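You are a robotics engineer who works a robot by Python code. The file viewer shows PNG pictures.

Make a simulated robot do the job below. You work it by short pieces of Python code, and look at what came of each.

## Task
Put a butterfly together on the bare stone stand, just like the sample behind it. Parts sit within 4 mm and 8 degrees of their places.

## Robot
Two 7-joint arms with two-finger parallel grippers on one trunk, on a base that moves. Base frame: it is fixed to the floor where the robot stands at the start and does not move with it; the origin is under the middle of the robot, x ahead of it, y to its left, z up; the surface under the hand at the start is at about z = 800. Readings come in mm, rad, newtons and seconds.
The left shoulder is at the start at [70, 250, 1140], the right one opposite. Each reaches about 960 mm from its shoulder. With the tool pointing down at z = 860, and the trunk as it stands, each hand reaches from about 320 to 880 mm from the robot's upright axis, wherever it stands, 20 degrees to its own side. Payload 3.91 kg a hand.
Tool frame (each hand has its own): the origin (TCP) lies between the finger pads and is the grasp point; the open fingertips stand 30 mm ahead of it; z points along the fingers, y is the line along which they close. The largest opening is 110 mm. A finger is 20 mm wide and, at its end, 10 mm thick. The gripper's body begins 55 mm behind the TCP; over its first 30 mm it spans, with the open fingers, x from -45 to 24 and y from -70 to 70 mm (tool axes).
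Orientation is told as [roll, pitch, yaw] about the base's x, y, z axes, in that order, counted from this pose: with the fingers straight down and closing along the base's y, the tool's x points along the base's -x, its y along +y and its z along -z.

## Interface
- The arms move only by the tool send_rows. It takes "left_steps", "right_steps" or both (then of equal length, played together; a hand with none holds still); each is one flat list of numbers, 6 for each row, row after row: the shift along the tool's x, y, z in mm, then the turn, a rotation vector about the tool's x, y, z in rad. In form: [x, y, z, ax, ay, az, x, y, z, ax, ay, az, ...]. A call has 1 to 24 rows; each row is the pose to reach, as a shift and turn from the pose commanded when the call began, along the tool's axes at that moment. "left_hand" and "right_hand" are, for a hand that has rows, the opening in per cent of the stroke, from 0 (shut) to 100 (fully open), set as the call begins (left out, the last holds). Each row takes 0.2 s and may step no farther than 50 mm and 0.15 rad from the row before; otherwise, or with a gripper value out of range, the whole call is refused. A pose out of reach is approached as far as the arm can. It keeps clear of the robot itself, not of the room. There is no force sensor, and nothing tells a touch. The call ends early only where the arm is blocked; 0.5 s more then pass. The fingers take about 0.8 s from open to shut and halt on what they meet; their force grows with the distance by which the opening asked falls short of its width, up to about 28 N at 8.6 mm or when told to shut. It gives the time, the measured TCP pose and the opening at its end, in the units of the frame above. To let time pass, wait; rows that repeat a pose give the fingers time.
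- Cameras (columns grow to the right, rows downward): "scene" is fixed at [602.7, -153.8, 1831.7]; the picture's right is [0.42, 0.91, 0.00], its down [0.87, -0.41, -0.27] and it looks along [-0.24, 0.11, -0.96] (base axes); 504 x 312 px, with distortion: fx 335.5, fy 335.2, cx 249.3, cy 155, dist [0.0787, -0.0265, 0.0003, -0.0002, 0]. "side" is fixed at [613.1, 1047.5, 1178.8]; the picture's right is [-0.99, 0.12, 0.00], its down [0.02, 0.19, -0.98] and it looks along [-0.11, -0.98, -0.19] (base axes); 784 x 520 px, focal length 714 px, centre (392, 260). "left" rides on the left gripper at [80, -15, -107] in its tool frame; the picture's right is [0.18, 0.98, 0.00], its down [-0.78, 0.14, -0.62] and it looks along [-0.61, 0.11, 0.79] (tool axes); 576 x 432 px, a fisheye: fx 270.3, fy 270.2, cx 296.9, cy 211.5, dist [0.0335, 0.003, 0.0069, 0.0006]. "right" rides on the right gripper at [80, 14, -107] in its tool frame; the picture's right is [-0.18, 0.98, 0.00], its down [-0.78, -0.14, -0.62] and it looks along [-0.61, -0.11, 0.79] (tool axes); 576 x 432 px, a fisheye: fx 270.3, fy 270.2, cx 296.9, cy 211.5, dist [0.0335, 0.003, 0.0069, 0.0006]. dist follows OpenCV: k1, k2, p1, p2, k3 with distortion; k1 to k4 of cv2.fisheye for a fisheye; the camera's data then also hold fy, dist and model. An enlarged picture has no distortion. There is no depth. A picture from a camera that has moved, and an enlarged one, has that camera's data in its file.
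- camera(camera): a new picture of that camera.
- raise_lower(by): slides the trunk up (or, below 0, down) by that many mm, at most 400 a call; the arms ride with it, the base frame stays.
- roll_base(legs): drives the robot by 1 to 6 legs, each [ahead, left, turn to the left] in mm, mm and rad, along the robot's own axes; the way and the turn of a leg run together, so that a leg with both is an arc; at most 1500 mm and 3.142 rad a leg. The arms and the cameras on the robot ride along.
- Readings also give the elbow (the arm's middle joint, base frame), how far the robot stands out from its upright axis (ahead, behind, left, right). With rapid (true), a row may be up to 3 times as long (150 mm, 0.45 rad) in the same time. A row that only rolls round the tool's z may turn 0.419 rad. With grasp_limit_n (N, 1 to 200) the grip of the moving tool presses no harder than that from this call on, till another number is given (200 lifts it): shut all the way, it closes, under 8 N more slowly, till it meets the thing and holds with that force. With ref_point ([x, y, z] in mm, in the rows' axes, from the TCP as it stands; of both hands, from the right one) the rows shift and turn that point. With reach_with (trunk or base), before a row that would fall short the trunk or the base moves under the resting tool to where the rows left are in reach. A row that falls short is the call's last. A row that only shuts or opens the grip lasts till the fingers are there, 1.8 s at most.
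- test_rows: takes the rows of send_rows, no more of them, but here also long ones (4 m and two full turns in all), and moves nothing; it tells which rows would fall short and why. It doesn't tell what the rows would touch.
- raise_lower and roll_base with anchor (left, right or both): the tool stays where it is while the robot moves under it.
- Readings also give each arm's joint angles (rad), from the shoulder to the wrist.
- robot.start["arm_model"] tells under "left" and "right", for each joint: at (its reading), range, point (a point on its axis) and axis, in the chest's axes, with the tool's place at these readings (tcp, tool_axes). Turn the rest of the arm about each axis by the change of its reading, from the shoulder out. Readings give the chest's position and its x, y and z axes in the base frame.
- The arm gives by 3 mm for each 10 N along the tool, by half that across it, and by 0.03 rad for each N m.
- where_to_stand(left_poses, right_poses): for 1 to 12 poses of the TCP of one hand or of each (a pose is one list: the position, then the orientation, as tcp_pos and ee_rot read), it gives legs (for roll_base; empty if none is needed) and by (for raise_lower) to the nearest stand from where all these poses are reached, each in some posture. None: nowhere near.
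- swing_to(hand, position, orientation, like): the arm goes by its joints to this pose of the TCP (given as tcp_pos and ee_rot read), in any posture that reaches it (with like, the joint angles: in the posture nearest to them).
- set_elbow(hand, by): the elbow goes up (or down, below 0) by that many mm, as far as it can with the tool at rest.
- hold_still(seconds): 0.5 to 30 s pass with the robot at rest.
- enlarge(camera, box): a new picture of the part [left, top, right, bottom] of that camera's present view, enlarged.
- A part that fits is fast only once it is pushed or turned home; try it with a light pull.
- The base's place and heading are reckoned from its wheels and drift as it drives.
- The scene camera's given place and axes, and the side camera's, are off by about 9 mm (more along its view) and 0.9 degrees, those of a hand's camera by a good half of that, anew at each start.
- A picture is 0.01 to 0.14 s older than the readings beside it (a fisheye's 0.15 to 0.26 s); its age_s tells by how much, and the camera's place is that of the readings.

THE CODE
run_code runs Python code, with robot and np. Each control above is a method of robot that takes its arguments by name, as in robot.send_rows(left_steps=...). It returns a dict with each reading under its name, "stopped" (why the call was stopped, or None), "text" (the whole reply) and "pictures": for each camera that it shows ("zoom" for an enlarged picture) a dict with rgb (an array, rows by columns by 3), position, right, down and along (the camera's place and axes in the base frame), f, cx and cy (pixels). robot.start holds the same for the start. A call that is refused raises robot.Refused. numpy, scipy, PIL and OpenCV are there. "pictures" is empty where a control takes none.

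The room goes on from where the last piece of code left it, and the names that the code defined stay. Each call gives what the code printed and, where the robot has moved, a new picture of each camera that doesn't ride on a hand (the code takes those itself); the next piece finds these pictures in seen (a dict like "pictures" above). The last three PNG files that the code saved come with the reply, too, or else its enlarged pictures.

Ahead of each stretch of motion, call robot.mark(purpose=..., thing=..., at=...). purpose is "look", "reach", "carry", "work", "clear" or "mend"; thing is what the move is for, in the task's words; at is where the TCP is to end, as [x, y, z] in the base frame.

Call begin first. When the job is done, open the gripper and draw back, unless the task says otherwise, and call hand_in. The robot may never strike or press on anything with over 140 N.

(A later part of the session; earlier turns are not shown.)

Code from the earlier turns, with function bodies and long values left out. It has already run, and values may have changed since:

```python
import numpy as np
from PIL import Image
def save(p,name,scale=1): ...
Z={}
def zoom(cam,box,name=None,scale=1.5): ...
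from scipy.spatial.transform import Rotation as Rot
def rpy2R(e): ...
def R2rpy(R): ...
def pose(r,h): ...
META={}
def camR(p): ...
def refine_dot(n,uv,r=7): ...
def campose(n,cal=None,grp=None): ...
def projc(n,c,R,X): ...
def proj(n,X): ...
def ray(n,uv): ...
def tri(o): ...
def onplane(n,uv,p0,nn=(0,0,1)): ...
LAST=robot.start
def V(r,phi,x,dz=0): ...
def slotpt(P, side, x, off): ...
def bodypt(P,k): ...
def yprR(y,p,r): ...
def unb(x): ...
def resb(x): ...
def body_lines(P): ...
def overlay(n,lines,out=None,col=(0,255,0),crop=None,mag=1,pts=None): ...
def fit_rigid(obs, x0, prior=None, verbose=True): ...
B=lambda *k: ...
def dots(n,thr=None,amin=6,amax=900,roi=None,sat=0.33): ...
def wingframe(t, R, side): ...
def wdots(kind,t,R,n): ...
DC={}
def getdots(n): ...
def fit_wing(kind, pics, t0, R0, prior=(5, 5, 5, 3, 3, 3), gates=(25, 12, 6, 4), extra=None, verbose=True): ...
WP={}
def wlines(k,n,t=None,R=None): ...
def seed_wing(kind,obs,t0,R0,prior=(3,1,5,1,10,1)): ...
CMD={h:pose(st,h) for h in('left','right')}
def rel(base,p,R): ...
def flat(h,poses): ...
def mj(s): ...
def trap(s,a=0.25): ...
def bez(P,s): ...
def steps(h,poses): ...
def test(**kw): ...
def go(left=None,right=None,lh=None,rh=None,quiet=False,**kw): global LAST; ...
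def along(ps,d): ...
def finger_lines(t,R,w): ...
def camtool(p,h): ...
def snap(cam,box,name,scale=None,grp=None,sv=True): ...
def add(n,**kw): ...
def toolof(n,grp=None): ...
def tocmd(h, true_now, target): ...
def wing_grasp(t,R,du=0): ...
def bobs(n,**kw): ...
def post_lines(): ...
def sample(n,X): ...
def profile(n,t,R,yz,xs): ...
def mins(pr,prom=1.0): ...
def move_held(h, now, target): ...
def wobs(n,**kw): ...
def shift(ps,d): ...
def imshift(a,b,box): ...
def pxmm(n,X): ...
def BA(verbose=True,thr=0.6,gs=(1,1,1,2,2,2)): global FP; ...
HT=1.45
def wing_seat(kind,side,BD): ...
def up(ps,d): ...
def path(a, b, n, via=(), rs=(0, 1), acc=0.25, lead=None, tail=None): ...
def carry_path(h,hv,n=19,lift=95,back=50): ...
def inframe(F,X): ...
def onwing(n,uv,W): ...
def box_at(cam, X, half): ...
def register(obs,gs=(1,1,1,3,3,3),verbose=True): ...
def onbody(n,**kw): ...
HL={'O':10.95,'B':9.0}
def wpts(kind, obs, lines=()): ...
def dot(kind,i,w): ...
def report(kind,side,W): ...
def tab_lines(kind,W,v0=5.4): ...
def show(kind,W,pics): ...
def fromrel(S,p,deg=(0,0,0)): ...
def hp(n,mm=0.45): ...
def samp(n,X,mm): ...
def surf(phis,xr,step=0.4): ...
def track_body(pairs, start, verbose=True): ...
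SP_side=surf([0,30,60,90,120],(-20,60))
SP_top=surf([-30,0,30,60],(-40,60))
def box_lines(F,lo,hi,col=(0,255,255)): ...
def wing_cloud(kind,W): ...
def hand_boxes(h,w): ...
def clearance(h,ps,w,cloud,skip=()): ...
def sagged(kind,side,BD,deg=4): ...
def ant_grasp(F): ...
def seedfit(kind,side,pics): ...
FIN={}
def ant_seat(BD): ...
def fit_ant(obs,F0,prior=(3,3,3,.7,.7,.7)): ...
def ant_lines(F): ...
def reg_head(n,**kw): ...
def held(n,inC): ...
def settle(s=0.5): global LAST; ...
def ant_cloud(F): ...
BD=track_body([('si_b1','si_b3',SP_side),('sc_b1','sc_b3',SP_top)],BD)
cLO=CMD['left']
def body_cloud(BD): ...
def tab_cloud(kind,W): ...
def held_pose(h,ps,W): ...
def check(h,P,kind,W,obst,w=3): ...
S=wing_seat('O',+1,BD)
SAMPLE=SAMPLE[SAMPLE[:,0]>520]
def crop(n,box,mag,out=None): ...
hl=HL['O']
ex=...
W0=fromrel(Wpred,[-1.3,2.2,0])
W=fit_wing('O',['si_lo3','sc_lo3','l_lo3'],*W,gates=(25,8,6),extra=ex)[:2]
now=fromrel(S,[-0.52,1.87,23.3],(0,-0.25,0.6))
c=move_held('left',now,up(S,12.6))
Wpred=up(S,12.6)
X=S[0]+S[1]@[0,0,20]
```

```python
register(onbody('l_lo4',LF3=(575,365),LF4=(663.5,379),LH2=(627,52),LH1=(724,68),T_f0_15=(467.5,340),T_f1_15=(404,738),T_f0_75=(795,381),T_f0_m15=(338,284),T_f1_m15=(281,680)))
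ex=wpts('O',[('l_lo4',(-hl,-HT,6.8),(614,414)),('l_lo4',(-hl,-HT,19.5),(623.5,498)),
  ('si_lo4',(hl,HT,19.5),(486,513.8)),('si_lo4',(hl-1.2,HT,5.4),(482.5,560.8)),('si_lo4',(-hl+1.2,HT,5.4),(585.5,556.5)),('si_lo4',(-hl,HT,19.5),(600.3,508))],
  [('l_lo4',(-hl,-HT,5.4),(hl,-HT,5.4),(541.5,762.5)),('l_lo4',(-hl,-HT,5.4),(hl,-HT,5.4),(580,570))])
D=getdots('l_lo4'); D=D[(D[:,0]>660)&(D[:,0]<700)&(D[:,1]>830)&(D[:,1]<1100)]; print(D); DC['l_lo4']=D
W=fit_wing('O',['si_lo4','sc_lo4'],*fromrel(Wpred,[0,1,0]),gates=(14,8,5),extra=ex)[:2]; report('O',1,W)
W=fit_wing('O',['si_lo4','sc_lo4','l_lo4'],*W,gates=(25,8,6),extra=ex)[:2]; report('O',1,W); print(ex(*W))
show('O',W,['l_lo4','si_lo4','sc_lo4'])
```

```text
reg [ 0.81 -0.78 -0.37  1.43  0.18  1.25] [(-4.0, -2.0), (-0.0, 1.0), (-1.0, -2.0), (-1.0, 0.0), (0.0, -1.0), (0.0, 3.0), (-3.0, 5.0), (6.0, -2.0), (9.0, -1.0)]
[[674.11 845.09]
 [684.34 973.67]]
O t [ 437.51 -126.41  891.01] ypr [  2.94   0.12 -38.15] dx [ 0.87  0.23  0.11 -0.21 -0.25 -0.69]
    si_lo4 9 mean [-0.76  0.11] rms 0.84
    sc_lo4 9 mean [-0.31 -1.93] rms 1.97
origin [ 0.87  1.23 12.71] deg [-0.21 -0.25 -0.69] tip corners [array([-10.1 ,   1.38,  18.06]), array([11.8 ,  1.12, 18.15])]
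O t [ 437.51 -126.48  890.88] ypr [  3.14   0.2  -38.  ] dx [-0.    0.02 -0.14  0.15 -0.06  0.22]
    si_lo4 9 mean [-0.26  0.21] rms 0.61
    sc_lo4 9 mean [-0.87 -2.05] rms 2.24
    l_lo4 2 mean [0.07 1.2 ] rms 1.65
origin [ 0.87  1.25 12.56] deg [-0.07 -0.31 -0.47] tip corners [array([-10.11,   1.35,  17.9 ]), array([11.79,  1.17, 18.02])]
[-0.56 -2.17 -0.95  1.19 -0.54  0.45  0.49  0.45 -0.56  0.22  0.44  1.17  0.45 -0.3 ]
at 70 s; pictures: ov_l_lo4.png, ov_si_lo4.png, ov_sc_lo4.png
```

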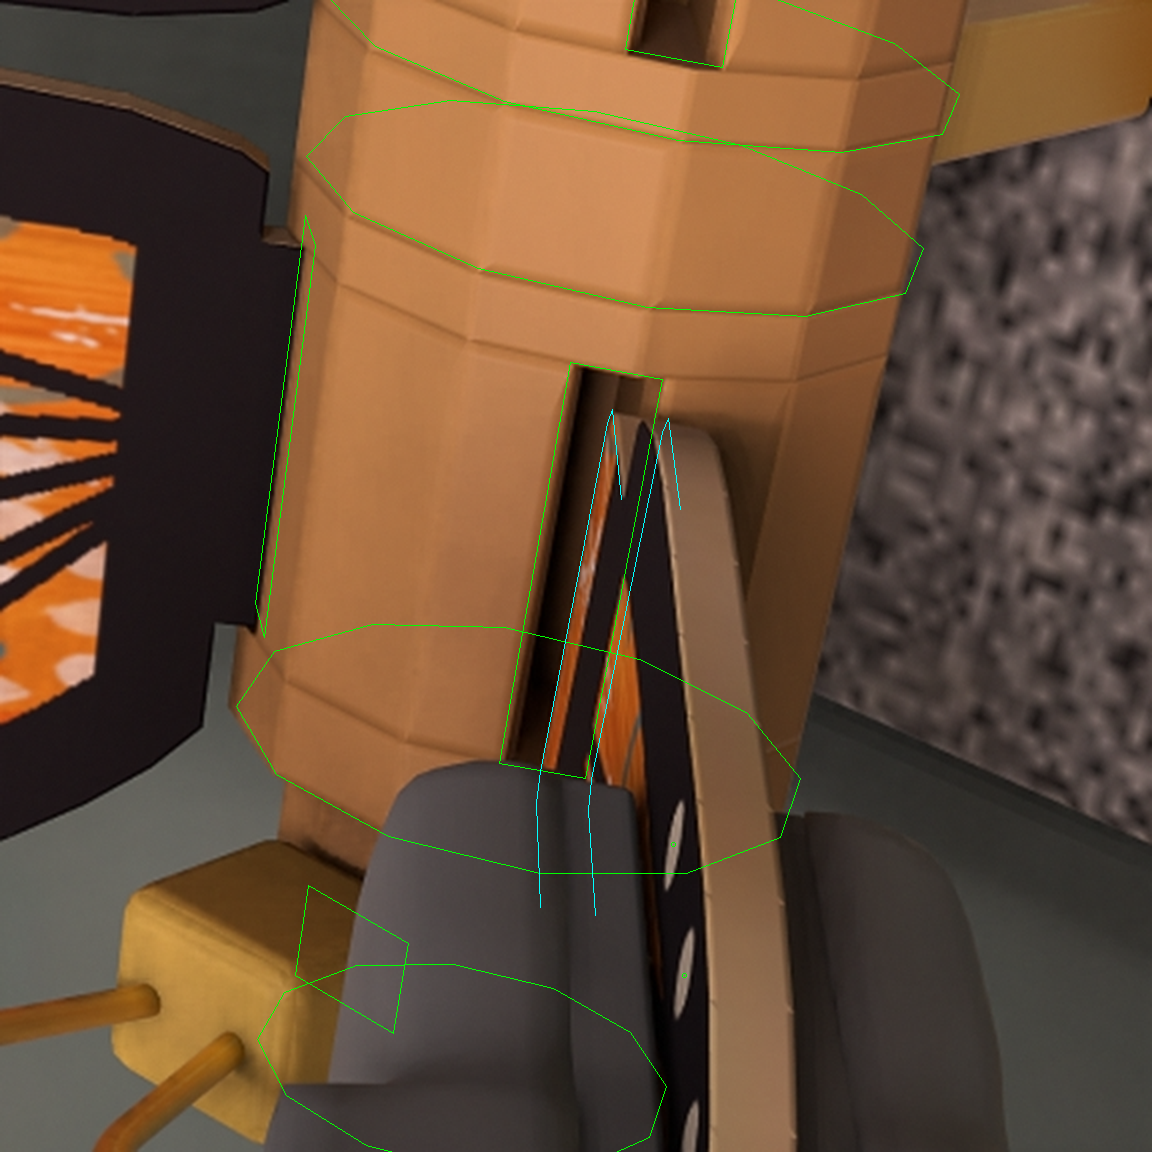

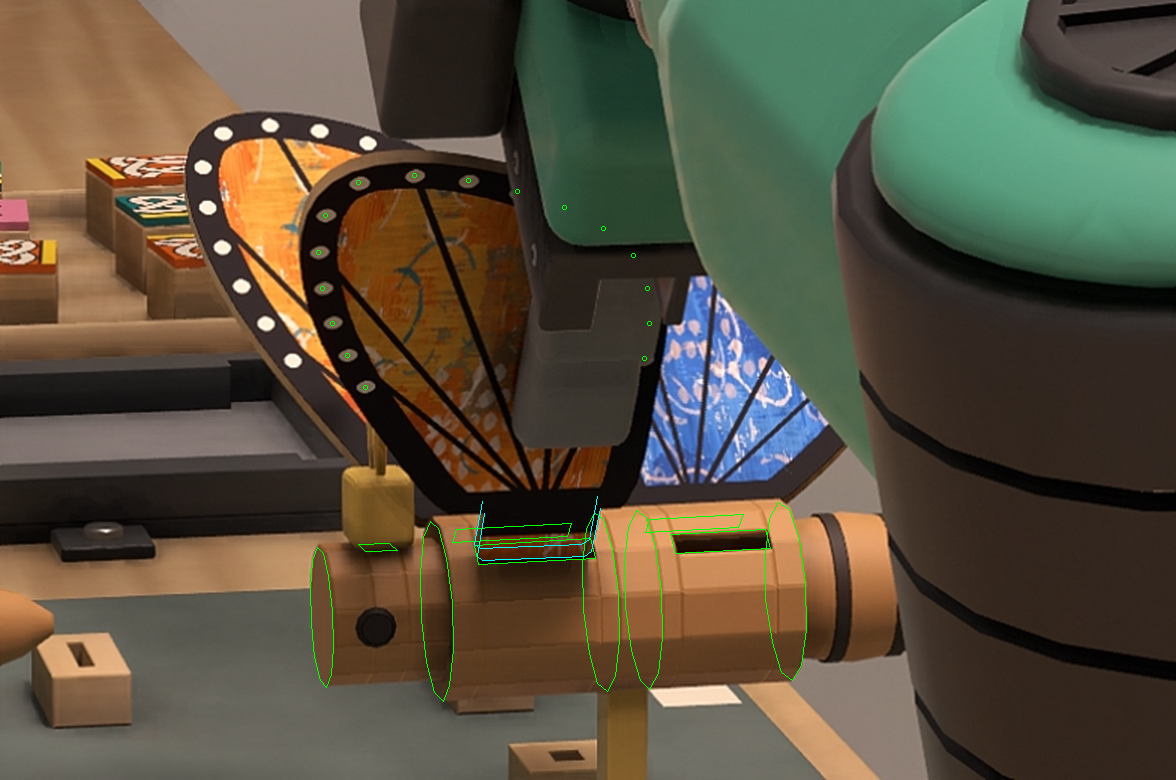

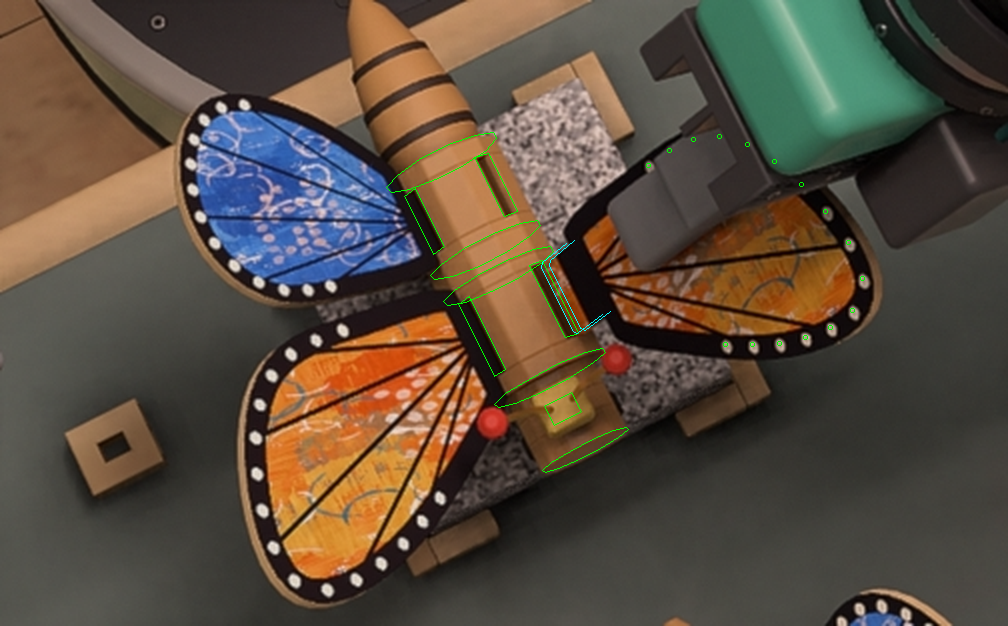

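```python
c=shift(CMD['left'],S[1]@[-0.8,-1.25,-0.4])
go(left=[c,c,c])
def look_left(tag,X,boxl=(440,300,800,830),boxs=(440,450,680,610),half=40):
    snap('left',box_at('left',X,half),'l_'+tag)
    snap('side',[365,232,475,318],'si_'+tag)
    snap('scene',[190,155,265,216],'sc_'+tag)
    crop('l_'+tag,boxl,2); crop('si_'+tag,boxs,4)
look_left('lo5',X)
overlay('l_lo5',[])
```

```text
left pos [435.3 -79.8 957.1] rpy [-38.04   0.29   2.46] err(tool) [ 0.41 -1.66 -2.05] [-0.03 -0.22  0.25] w 2.6 q [ 1.29  0.44 -1.37  2.11  1.33 -1.1   1.68]
at 71 s; pictures: scene, side, crop_l_lo5.png, crop_si_lo5.png, ov_l_lo5.png
```

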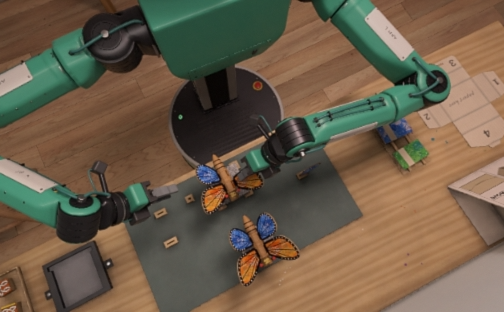

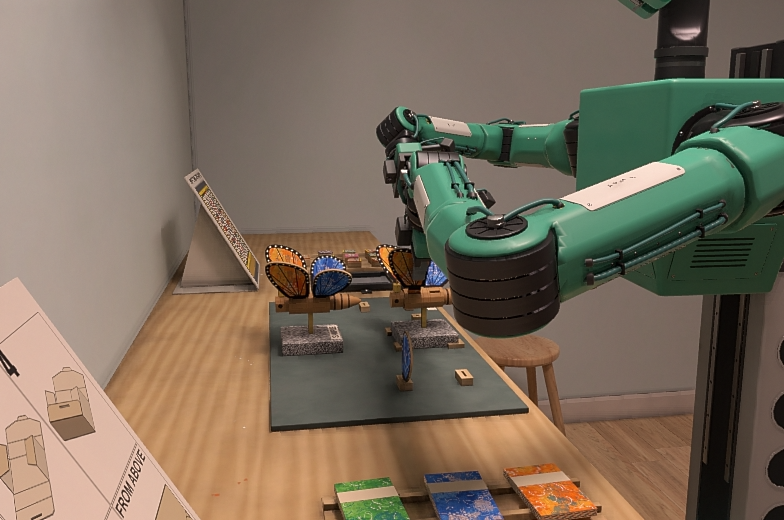

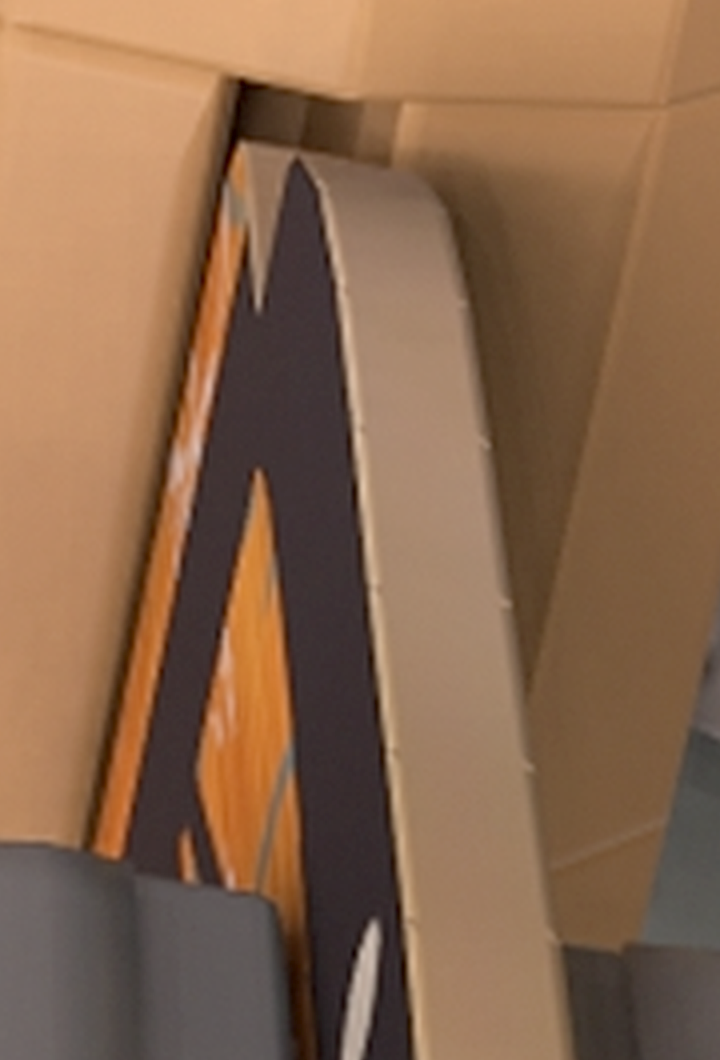

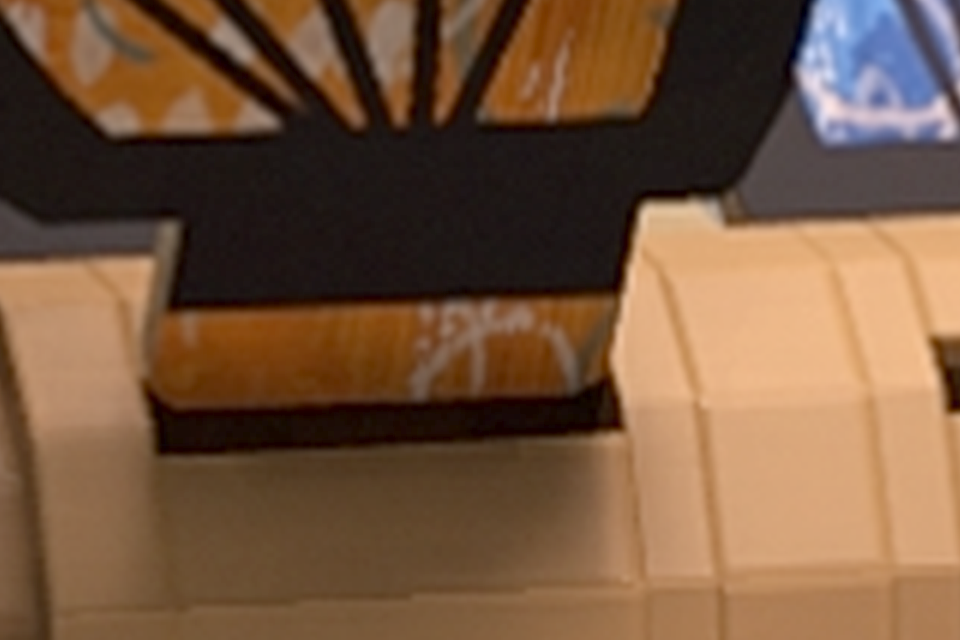

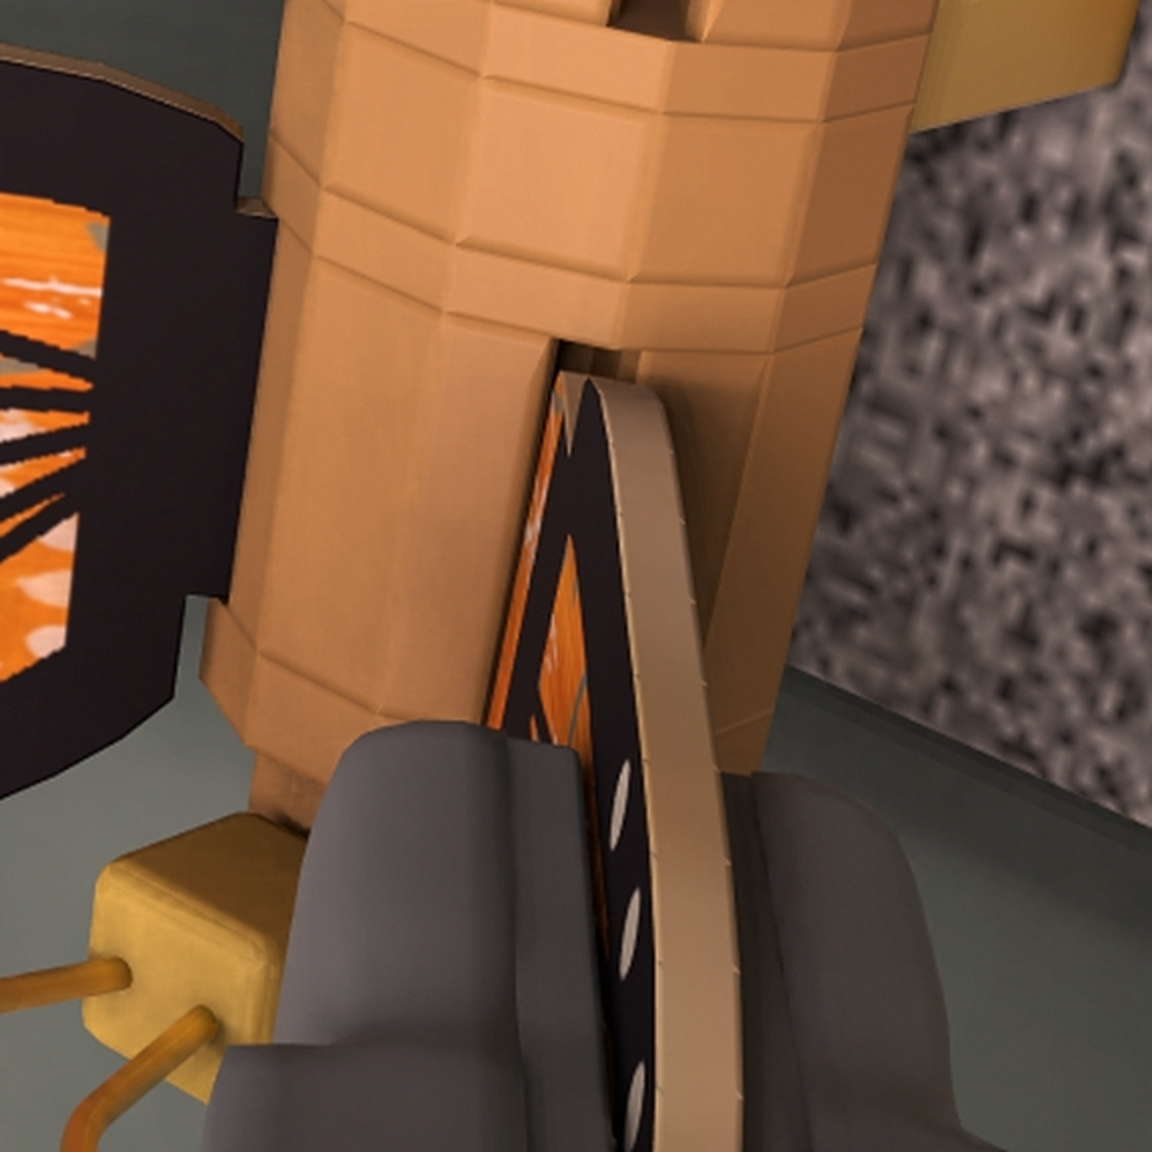

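```python
register(onbody('l_lo5',LF3=(551,336.5),LF4=(640.5,350.5),LH2=(605,24),LH1=(702,41),T_f0_15=(443,312),T_f1_15=(380,710),T_f0_75=(773,353),T_f0_m15=(314,256),T_f1_m15=(257,652)))
ex=wpts('O',[('l_lo5',(-hl,-HT,6.8),(560,371.5)),('l_lo5',(-hl,-HT,19.5),(569.5,456)),
  ('si_lo5',(hl,HT,19.5),(486,505)),('si_lo5',(hl-1.2,HT,5.4),(483.8,552.3)),('si_lo5',(-hl+1.2,HT,5.4),(585,548.3)),('si_lo5',(-hl,HT,19.5),(600,499.8))],
  [('l_lo5',(-hl,-HT,5.4),(hl,-HT,5.4),(487.5,720)),('l_lo5',(-hl,-HT,5.4),(hl,-HT,5.4),(526,527.5))])
D=getdots('l_lo5'); D=D[(D[:,0]>610)&(D[:,0]<645)&(D[:,1]>790)&(D[:,1]<1050)]; print(D); DC['l_lo5']=D
W=fit_wing('O',['si_lo5','sc_lo5'],*fromrel(S,[0.7,-0.3,13]),gates=(14,8,5),extra=ex)[:2]; report('O',1,W)
W=fit_wing('O',['si_lo5','sc_lo5','l_lo5'],*W,gates=(25,8,6),extra=ex)[:2]; report('O',1,W); print(ex(*W))
show('O',W,['l_lo5'])
print(LAST['text'])
```

```text
reg [ 1.33  0.45 -1.23  2.4  -0.33  0.87] [(-3.0, -1.0), (-0.0, 1.0), (-1.0, -1.0), (-1.0, -1.0), (1.0, -1.0), (-1.0, 3.0), (-5.0, 4.0), (6.0, -2.0), (8.0, -1.0)]
[[619.84 804.8 ]
 [630.11 934.16]]
O t [ 437.12 -127.71  892.23] ypr [  2.68   0.12 -38.08] dx [-0.31 -0.22 -0.12 -0.14 -0.09 -0.89]
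    si_lo5 10 mean [-0.91  0.13] rms 1.84
    sc_lo5 11 mean [-0.67 -1.45] rms 2.32
origin [ 0.39 -0.52 12.88] deg [-0.14 -0.09 -0.89] tip corners [array([-10.57,  -0.34,  18.26]), array([11.33, -0.68, 18.3 ])]
O t [ 437.14 -127.85  892.02] ypr [  2.94   0.13 -37.94] dx [ 0.02  0.02 -0.26  0.14 -0.15  0.21]
    si_lo5 10 mean [0.27 0.34] rms 1.64
    sc_lo5 11 mean [-1.65 -1.88] rms 3.15
    l_lo5 2 mean [0.03 2.43] rms 2.66
origin [ 0.42 -0.5  12.63] deg [ 0.   -0.25 -0.68] tip corners [array([-10.56,  -0.37,  17.98]), array([11.34, -0.63, 18.07])]
[-0.64 -1.54 -1.07  1.78  0.15  1.29  0.08  1.11  0.66  0.83  1.38  1.71  0.09 -0.45]
clock: 70.8
left_tcp_pos: [435.3, -79.8, 957.1]
left_ee_rot: [-0.664, 0.005, 0.043]
left_gripper_width: 2.6
left_joint angles: [1.295, 0.442, -1.372, 2.107, 1.33, -1.1, 1.676]
left_elbow: [427.0, 405.1, 1044.2]
right_tcp_pos: [415.8, -290.0, 1033.4]
right_ee_rot: [0.79, 0.03, 0.059]
right_gripper_width: 25.9
right_joint angles: [1.299, 1.466, -1.185, 2.173, -0.873, 1.232, -2.564]
right_elbow: [129.9, -645.5, 1127.4]
left joints allow a turn about the tool's z of: [4.712, -1.396]
trunk travel left (down, up): [-575.0, 365.0]
robot x, y, heading: [0.0, -1.2, 0.0]
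stands out: [502.0, 290.0, 473.0, 722.0]
chest position: [4.2, -1.1, 1137.4]
chest axes: [[1.0, 0.0, -0.0032], [0.0, 1.0, 0.0014], [0.0032, -0.0014, 1.0]]
at 71 s; pictures: ov_l_lo5.png
```

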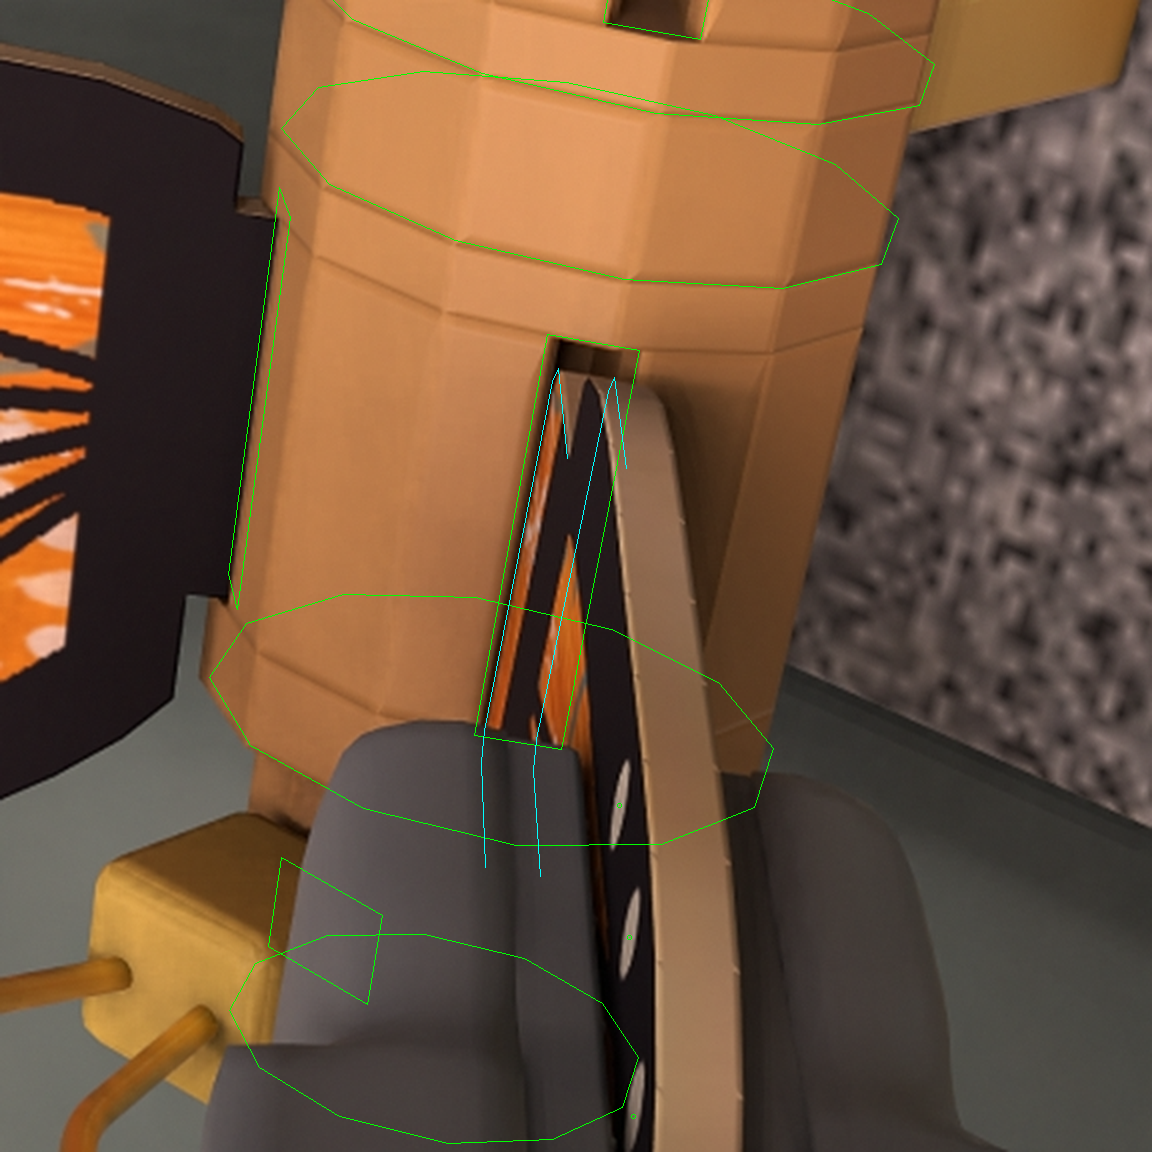

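```python
cW=shift(CMD['left'],S[1]@[-0.4,0.4,-12.5])
robot.mark(purpose='work',thing='left front (orange) wing',at=[float(v) for v in wing_grasp(*S)[0].round(0)])
go(left=[along(cW,-11.5),along(cW,-9),along(cW,-6.5),along(cW,-6),along(cW,-6)])
look_left('lo6',X)
BD2=track_body([('si_b3','si_lo6',SP_side),('sc_b3','sc_lo6',SP_top)],BD) if False else None
W=fit_wing('O',['si_lo6','sc_lo6'],*fromrel(S,[0,0,6]),gates=(14,8,5))[:2]; report('O',1,W)
W2=fit_wing('O',['si_lo6','sc_lo6'],*FIN['RO'],prior=(1,1,2,3,3,3),gates=(12,6,4))[:2]; print(rel(FIN['RO'],*W2)*[1,1,1,57.3,57.3,57.3])
show('O',W,['si_lo6'])
```

```text
left pos [434.1 -84.1 950.9] rpy [-38.04   0.29   2.46] err(tool) [ 1.41 -1.59 -1.04] [-0.03 -0.22  0.25] w 2.6 q [ 1.28  0.43 -1.38  2.1   1.31 -1.09  1.68]
O t [ 436.35 -131.34  886.27] ypr [  2.51  -0.16 -38.12] dx [-0.51  0.32 -0.03 -0.18 -0.21 -1.19]
    si_lo6 9 mean [-0.8   0.11] rms 0.91
    sc_lo6 10 mean [-0.59 -1.64] rms 2.29
origin [-0.51  0.32  5.97] deg [-0.18 -0.21 -1.19] tip corners [array([-11.47,   0.57,  11.33]), array([10.42,  0.11, 11.41])]
O t [ 437.92 -135.04  881.84] ypr [ 3.46 -0.42 46.73] dx [ 0.43 -0.4  -0.1  -0.06 -0.47  0.7 ]
    si_lo6 11 mean [-1.92  0.13] rms 2.14
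    sc_lo6 16 mean [-0.29 -1.32] rms 1.5
[ 0.43 -0.4  -0.1  -0.06 -0.47  0.7 ]
at 72 s; pictures: scene, side, crop_l_lo6.png, crop_si_lo6.png, ov_si_lo6.png
```

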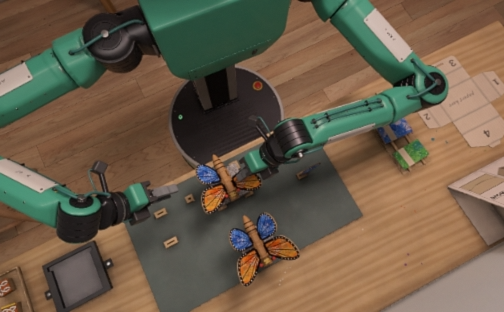

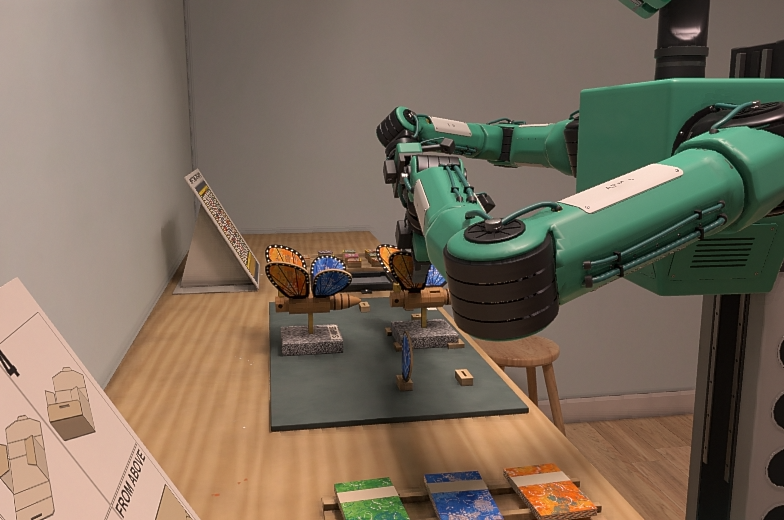

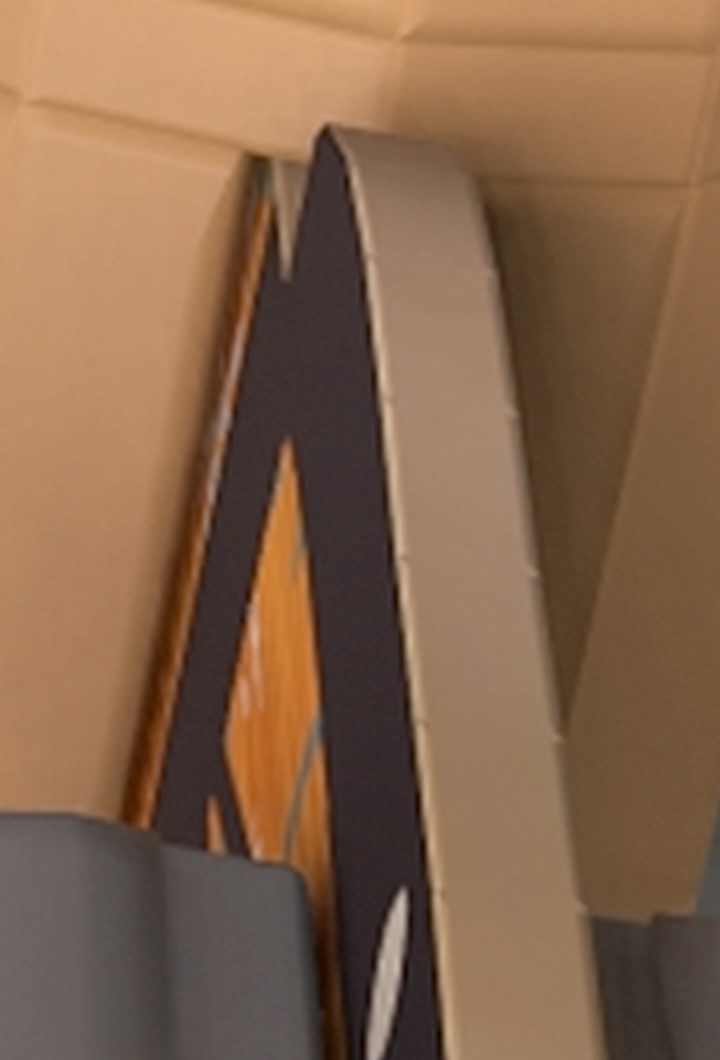

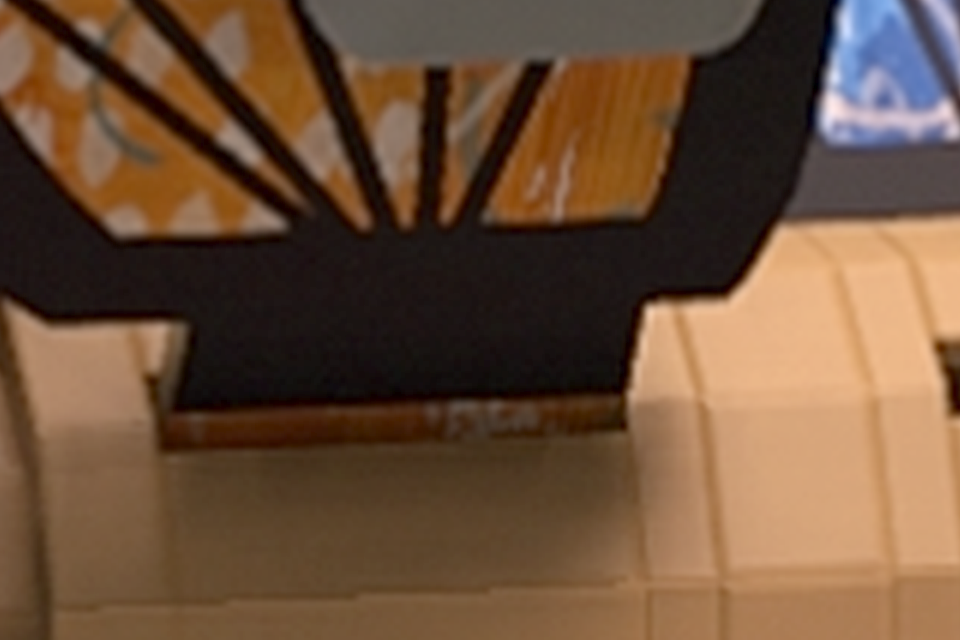

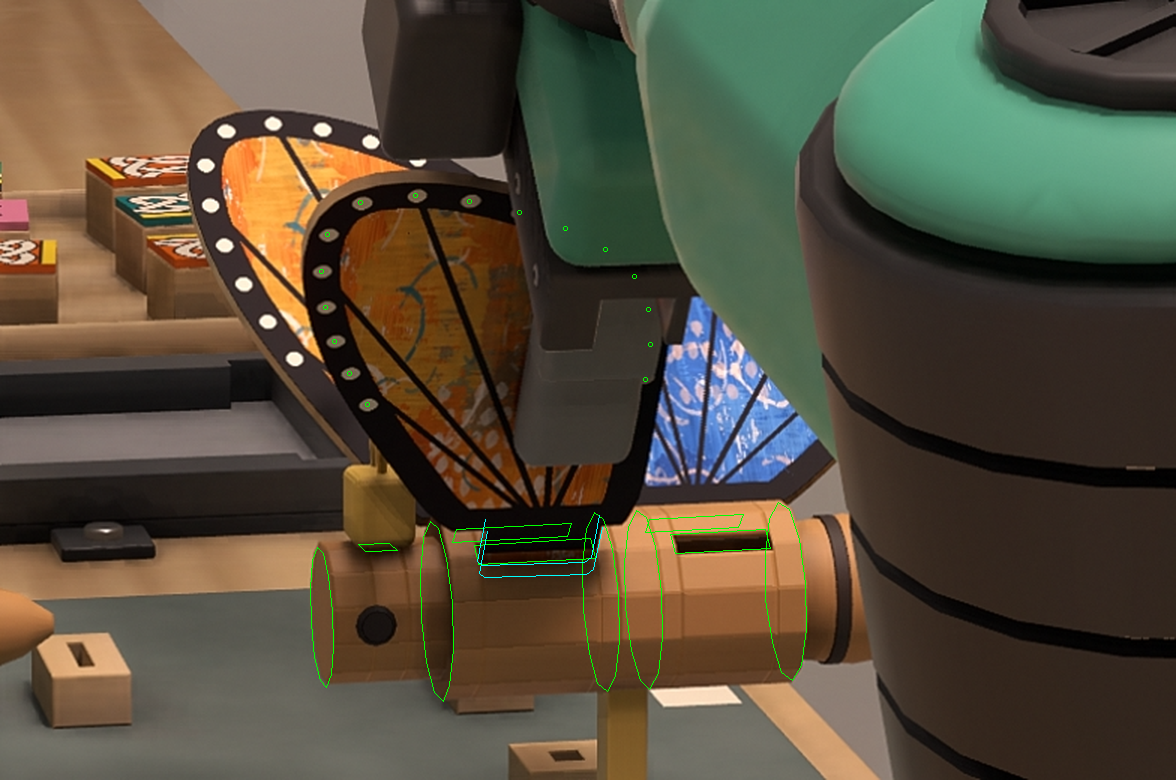

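```python
cW=shift(cW,S[1]@[0.25,0,0])
go(left=[along(cW,-3),along(cW,0),along(cW,2),along(cW,3),along(cW,3)])
look_left('lo7',X)
W=fit_wing('O',['si_lo7','sc_lo7'],*fromrel(S,[0,0,0]),gates=(14,8,5))[:2]; report('O',1,W)
W2=fit_wing('O',['si_lo7','sc_lo7'],*FIN['RO'],prior=(1,1,2,3,3,3),gates=(12,6,4))[:2]; print(rel(FIN['RO'],*W2)*[1,1,1,57.3,57.3,57.3])
show('O',W,['si_lo7','sc_lo7'])
```

```text
left pos [435.1 -86.4 945.2] rpy [-38.33   0.4    2.46] err(tool) [ 0.7   0.07 -4.12] [ 0.25 -0.13  0.18] w 2.6 q [ 1.27  0.42 -1.39  2.09  1.3  -1.09  1.68]
O t [ 437.1  -136.24  881.43] ypr [  3.3    0.22 -38.54] dx [ 0.02 -0.59 -0.88 -0.6  -0.39 -0.34]
    si_lo7 9 mean [-0.85  0.11] rms 0.91
    sc_lo7 9 mean [-0.33 -1.85] rms 1.9
origin [ 0.02 -0.59 -0.88] deg [-0.6  -0.39 -0.34] tip corners [array([-10.96,  -0.47,   4.44]), array([10.94, -0.6 ,  4.59])]
O t [ 437.39 -135.1   882.25] ypr [ 2.77  0.68 46.02] dx [-0.1  -0.12  0.2  -0.76 -0.23 -0.57]
    si_lo7 11 mean [-2.45  0.24] rms 2.99
    sc_lo7 16 mean [-0.24 -0.81] rms 0.89
[-0.1  -0.12  0.2  -0.76 -0.23 -0.57]
at 73 s; pictures: scene, side, crop_si_lo7.png, ov_si_lo7.png, ov_sc_lo7.png
```

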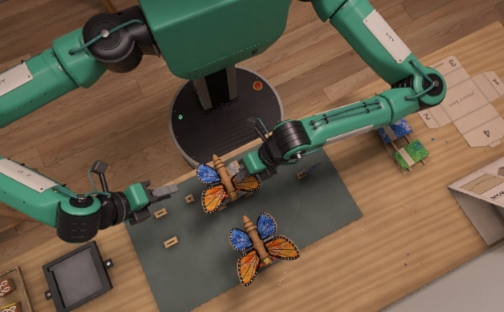

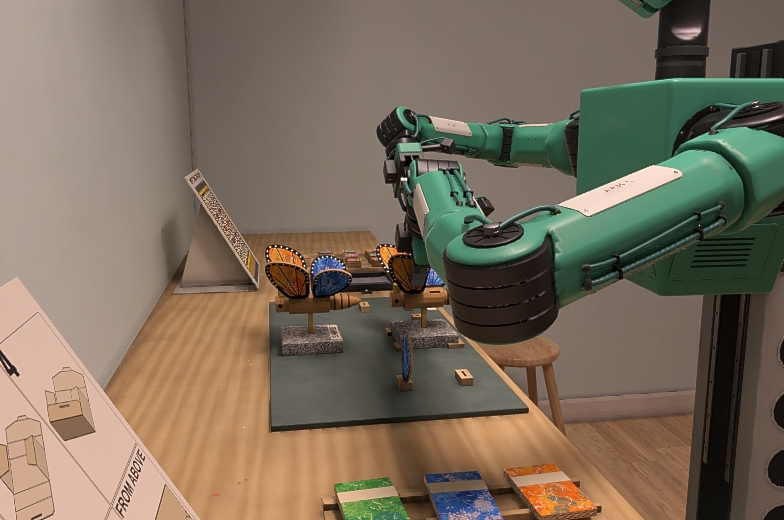

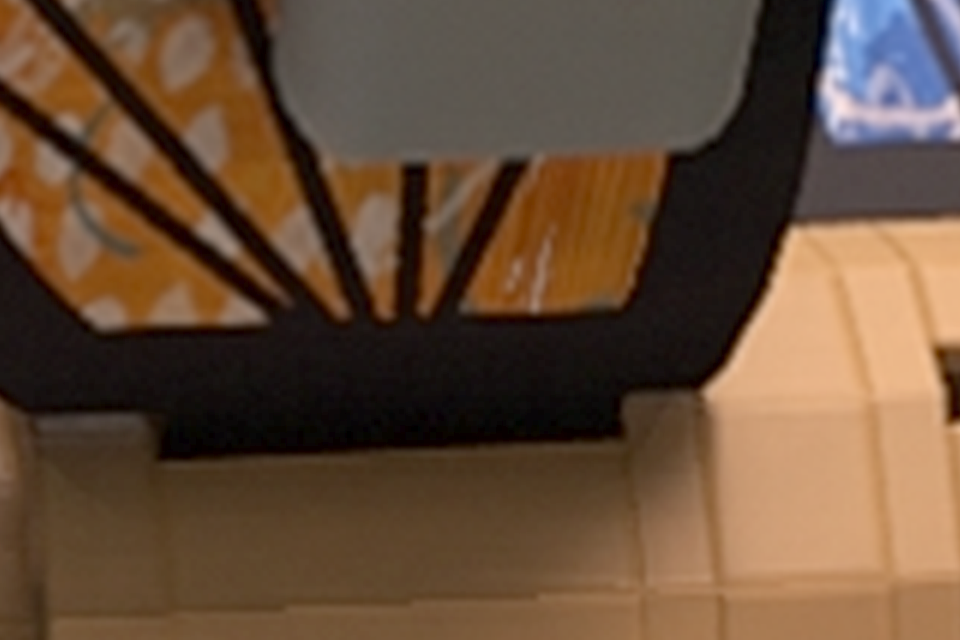

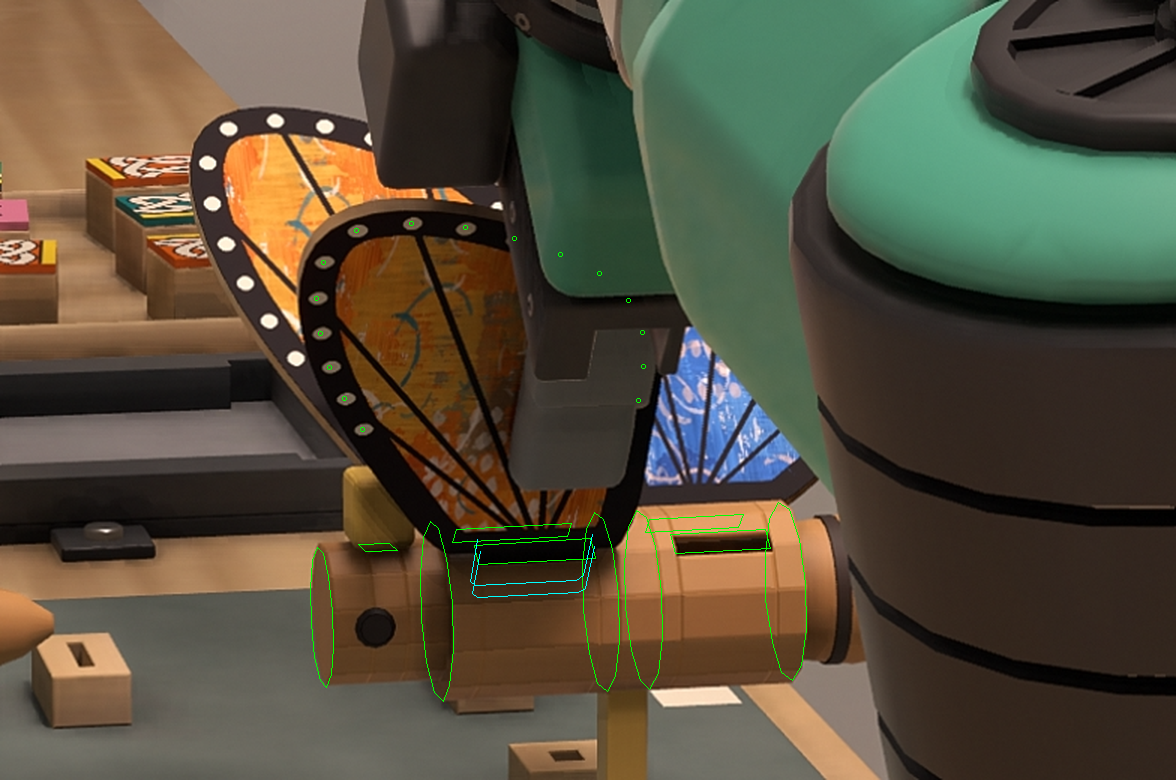

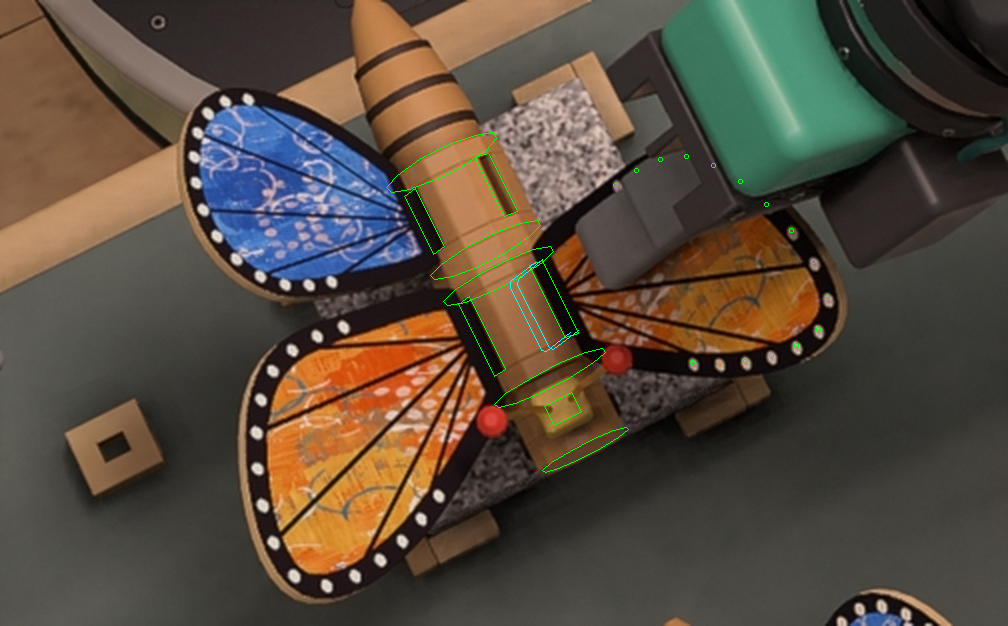

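```python
FIN['LO']=W
hb=along(wing_grasp(*WP['LB']),-58)
# carry over the offset between commanded and true pose seen at the orange wing's holder
offL=cLO[0]-shift(wing_grasp(*WP['LO']),[0.2,0,0])[0]; print(offL)
hb=shift(hb,offL)
a=along(cW,0.8)
Pr=path(a,hb,19,via=[along(a,-95)[0],hb[0]+[0,0,60]],rs=(0.28,0.98),acc=0.22,lead=-a[1][:,2]*55)
P=[along(cW,1.5),a]+Pr; print(steps('left',P))
obst=dict(LB=wing_cloud('B',WP['LB']),ant=ant_cloud(ant_seat(BD)),body=body_cloud(BD),RO=wing_cloud('O',FIN['RO']),RB=wing_cloud('B',FIN['RB']),LO=wing_cloud('O',FIN['LO']),sample=SAMPLE)
check('left',P,None,None,obst,w=26)
test(left=P)
```

```text
[ 2.03 -0.7  -0.49]
(np.float64(16.18583578212048), 0.15132796963802103)
0 [436. -88. 943.] {} ('LO:fing1', 11.9)
1 [436. -88. 944.] {} ('LO:fing1', 11.9)
2 [436. -86. 945.] {} ('LO:fing1', 11.9)
3 [436. -83. 950.] {} ('LO:fing1', 11.9)
4 [436. -77. 957.] {} ('LO:fing1', 11.9)
5 [435. -69. 968.] {} ('LO:fing1', 11.9)
6 [435. -59. 981.] {} ('LO:fing1', 11.9)
7 [435. -48. 993.] {} ('LO:tip1', 12.3)
8 [438. -33. 999.] {} ('LO:tip-1', 11.4)
9 [ 443.  -18. 1002.] {} ('LO:tip-1', 15.4)
10 [ 448.   -2. 1002.] {} ('LO:tip-1', 24.1)
11 [ 453.   13. 1001.] {} ('LO:tip-1', 34.0)
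12 [458.  28. 999.] {} ('LO:tip-1', 47.1)
13 [463.  43. 994.] {} ('LO:tip-1', 61.8)
14 [469.  57. 988.] {} ('LB:tip1', 63.8)
15 [474.  70. 980.] {} ('LB:tip1', 53.3)
16 [478.  81. 970.] {} ('LB:tip1', 43.4)
17 [481.  88. 958.] {} ('LB:tip1', 33.8)
18 [482.  91. 949.] {} ('LB:tip1', 27.3)
19 [482.  91. 943.] {} ('LB:tip-1', 21.9)
20 [482.  91. 941.] {} ('LB:tip-1', 20.1)
every row is in reach
at 73 s; pictures: scene, side
```

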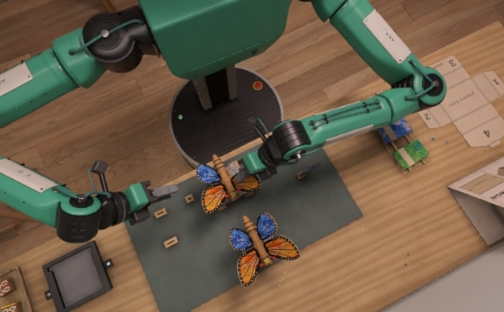

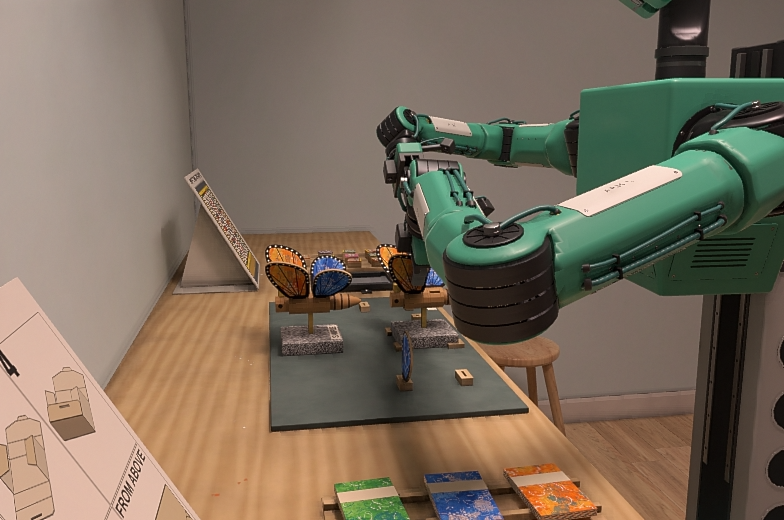

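```python
b=along(cW,-64)
P1=[along(cW,1.5),a]+path(a,b,5,acc=0.3)
robot.mark(purpose='clear',thing='left front (orange) wing',at=[float(v) for v in b[0].round(0)])
P2=path(b,hb,15,via=[b[0]+[0,25,18],hb[0]+[0,0,60]],rs=(0.0,0.98),acc=0.22)
q=[b]+P2; ms=max(Rot.from_matrix(x[1].T@y[1]).magnitude() for x,y in zip(q,q[1:])); print(ms); assert ms<0.15
sv=CMD['left']; CMD['left']=b; check('left',P2,None,None,obst,w=26); CMD['left']=sv
mins=min(clearance('left',p,26,obst['LO'])[1] for p in P2); print(mins); assert mins>10
go(left=P1,lh=24)
robot.mark(purpose='reach',thing='left hind (blue) wing',at=[float(v) for v in wing_grasp(*WP['LB'])[0].round(0)])
go(left=P2+[P2[-1]],lh=30)
snap('left',box_at('left',WP['LB'][0]+[0,0,40],90),'l_lb1')
snap('side',[365,232,475,318],'si_lb1')
snap('scene',[190,155,265,216],'sc_lb1')
```

```text
0.13691578205344748
0 [435. -46. 996.] {} ('LO:tip1', 12.6)
1 [436. -40. 999.] {} ('LO:tip-1', 13.7)
2 [ 438.  -29. 1001.] {} ('LO:tip-1', 14.2)
3 [ 442.  -14. 1002.] {} ('LO:tip-1', 19.1)
4 [ 447.   -0. 1002.] {} ('LO:tip-1', 27.0)
5 [ 452.   14. 1001.] {} ('LO:tip-1', 36.9)
6 [457.  28. 998.] {} ('LO:tip-1', 49.3)
7 [462.  42. 994.] {} ('LO:tip-1', 63.4)
8 [467.  55. 989.] {} ('LB:tip1', 65.5)
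9 [472.  67. 982.] {} ('LB:tip1', 56.2)
10 [477.  78. 973.] {} ('LB:tip1', 47.2)
11 [480.  87. 961.] {} ('LB:tip1', 36.6)
12 [482.  90. 950.] {} ('LB:tip1', 28.6)
13 [482.  91. 944.] {} ('LB:tip-1', 22.2)
14 [482.  91. 941.] {} ('LB:tip-1', 20.1)
13.4
left pos [432.8 -48.7 995.2] rpy [-38.22   0.4    2.35] err(tool) [ 1.87 -1.03  0.24] [ 0.14 -0.06  0.27] w 26.2 q [ 1.33  0.52 -1.3   2.16  1.43 -1.14  1.66]
left pos [482.3  91.3 940.3] rpy [  0.4   -3.44 -86.86] err(tool) [0.02 0.12 1.07] [-0.26 -0.08  0.27] w 33.5 q [ 1.45  0.62 -1.45  2.06  1.51 -1.6  -0.09]
at 78 s; pictures: scene, side, l_lb1.png, si_lb1.png, sc_lb1.png
```

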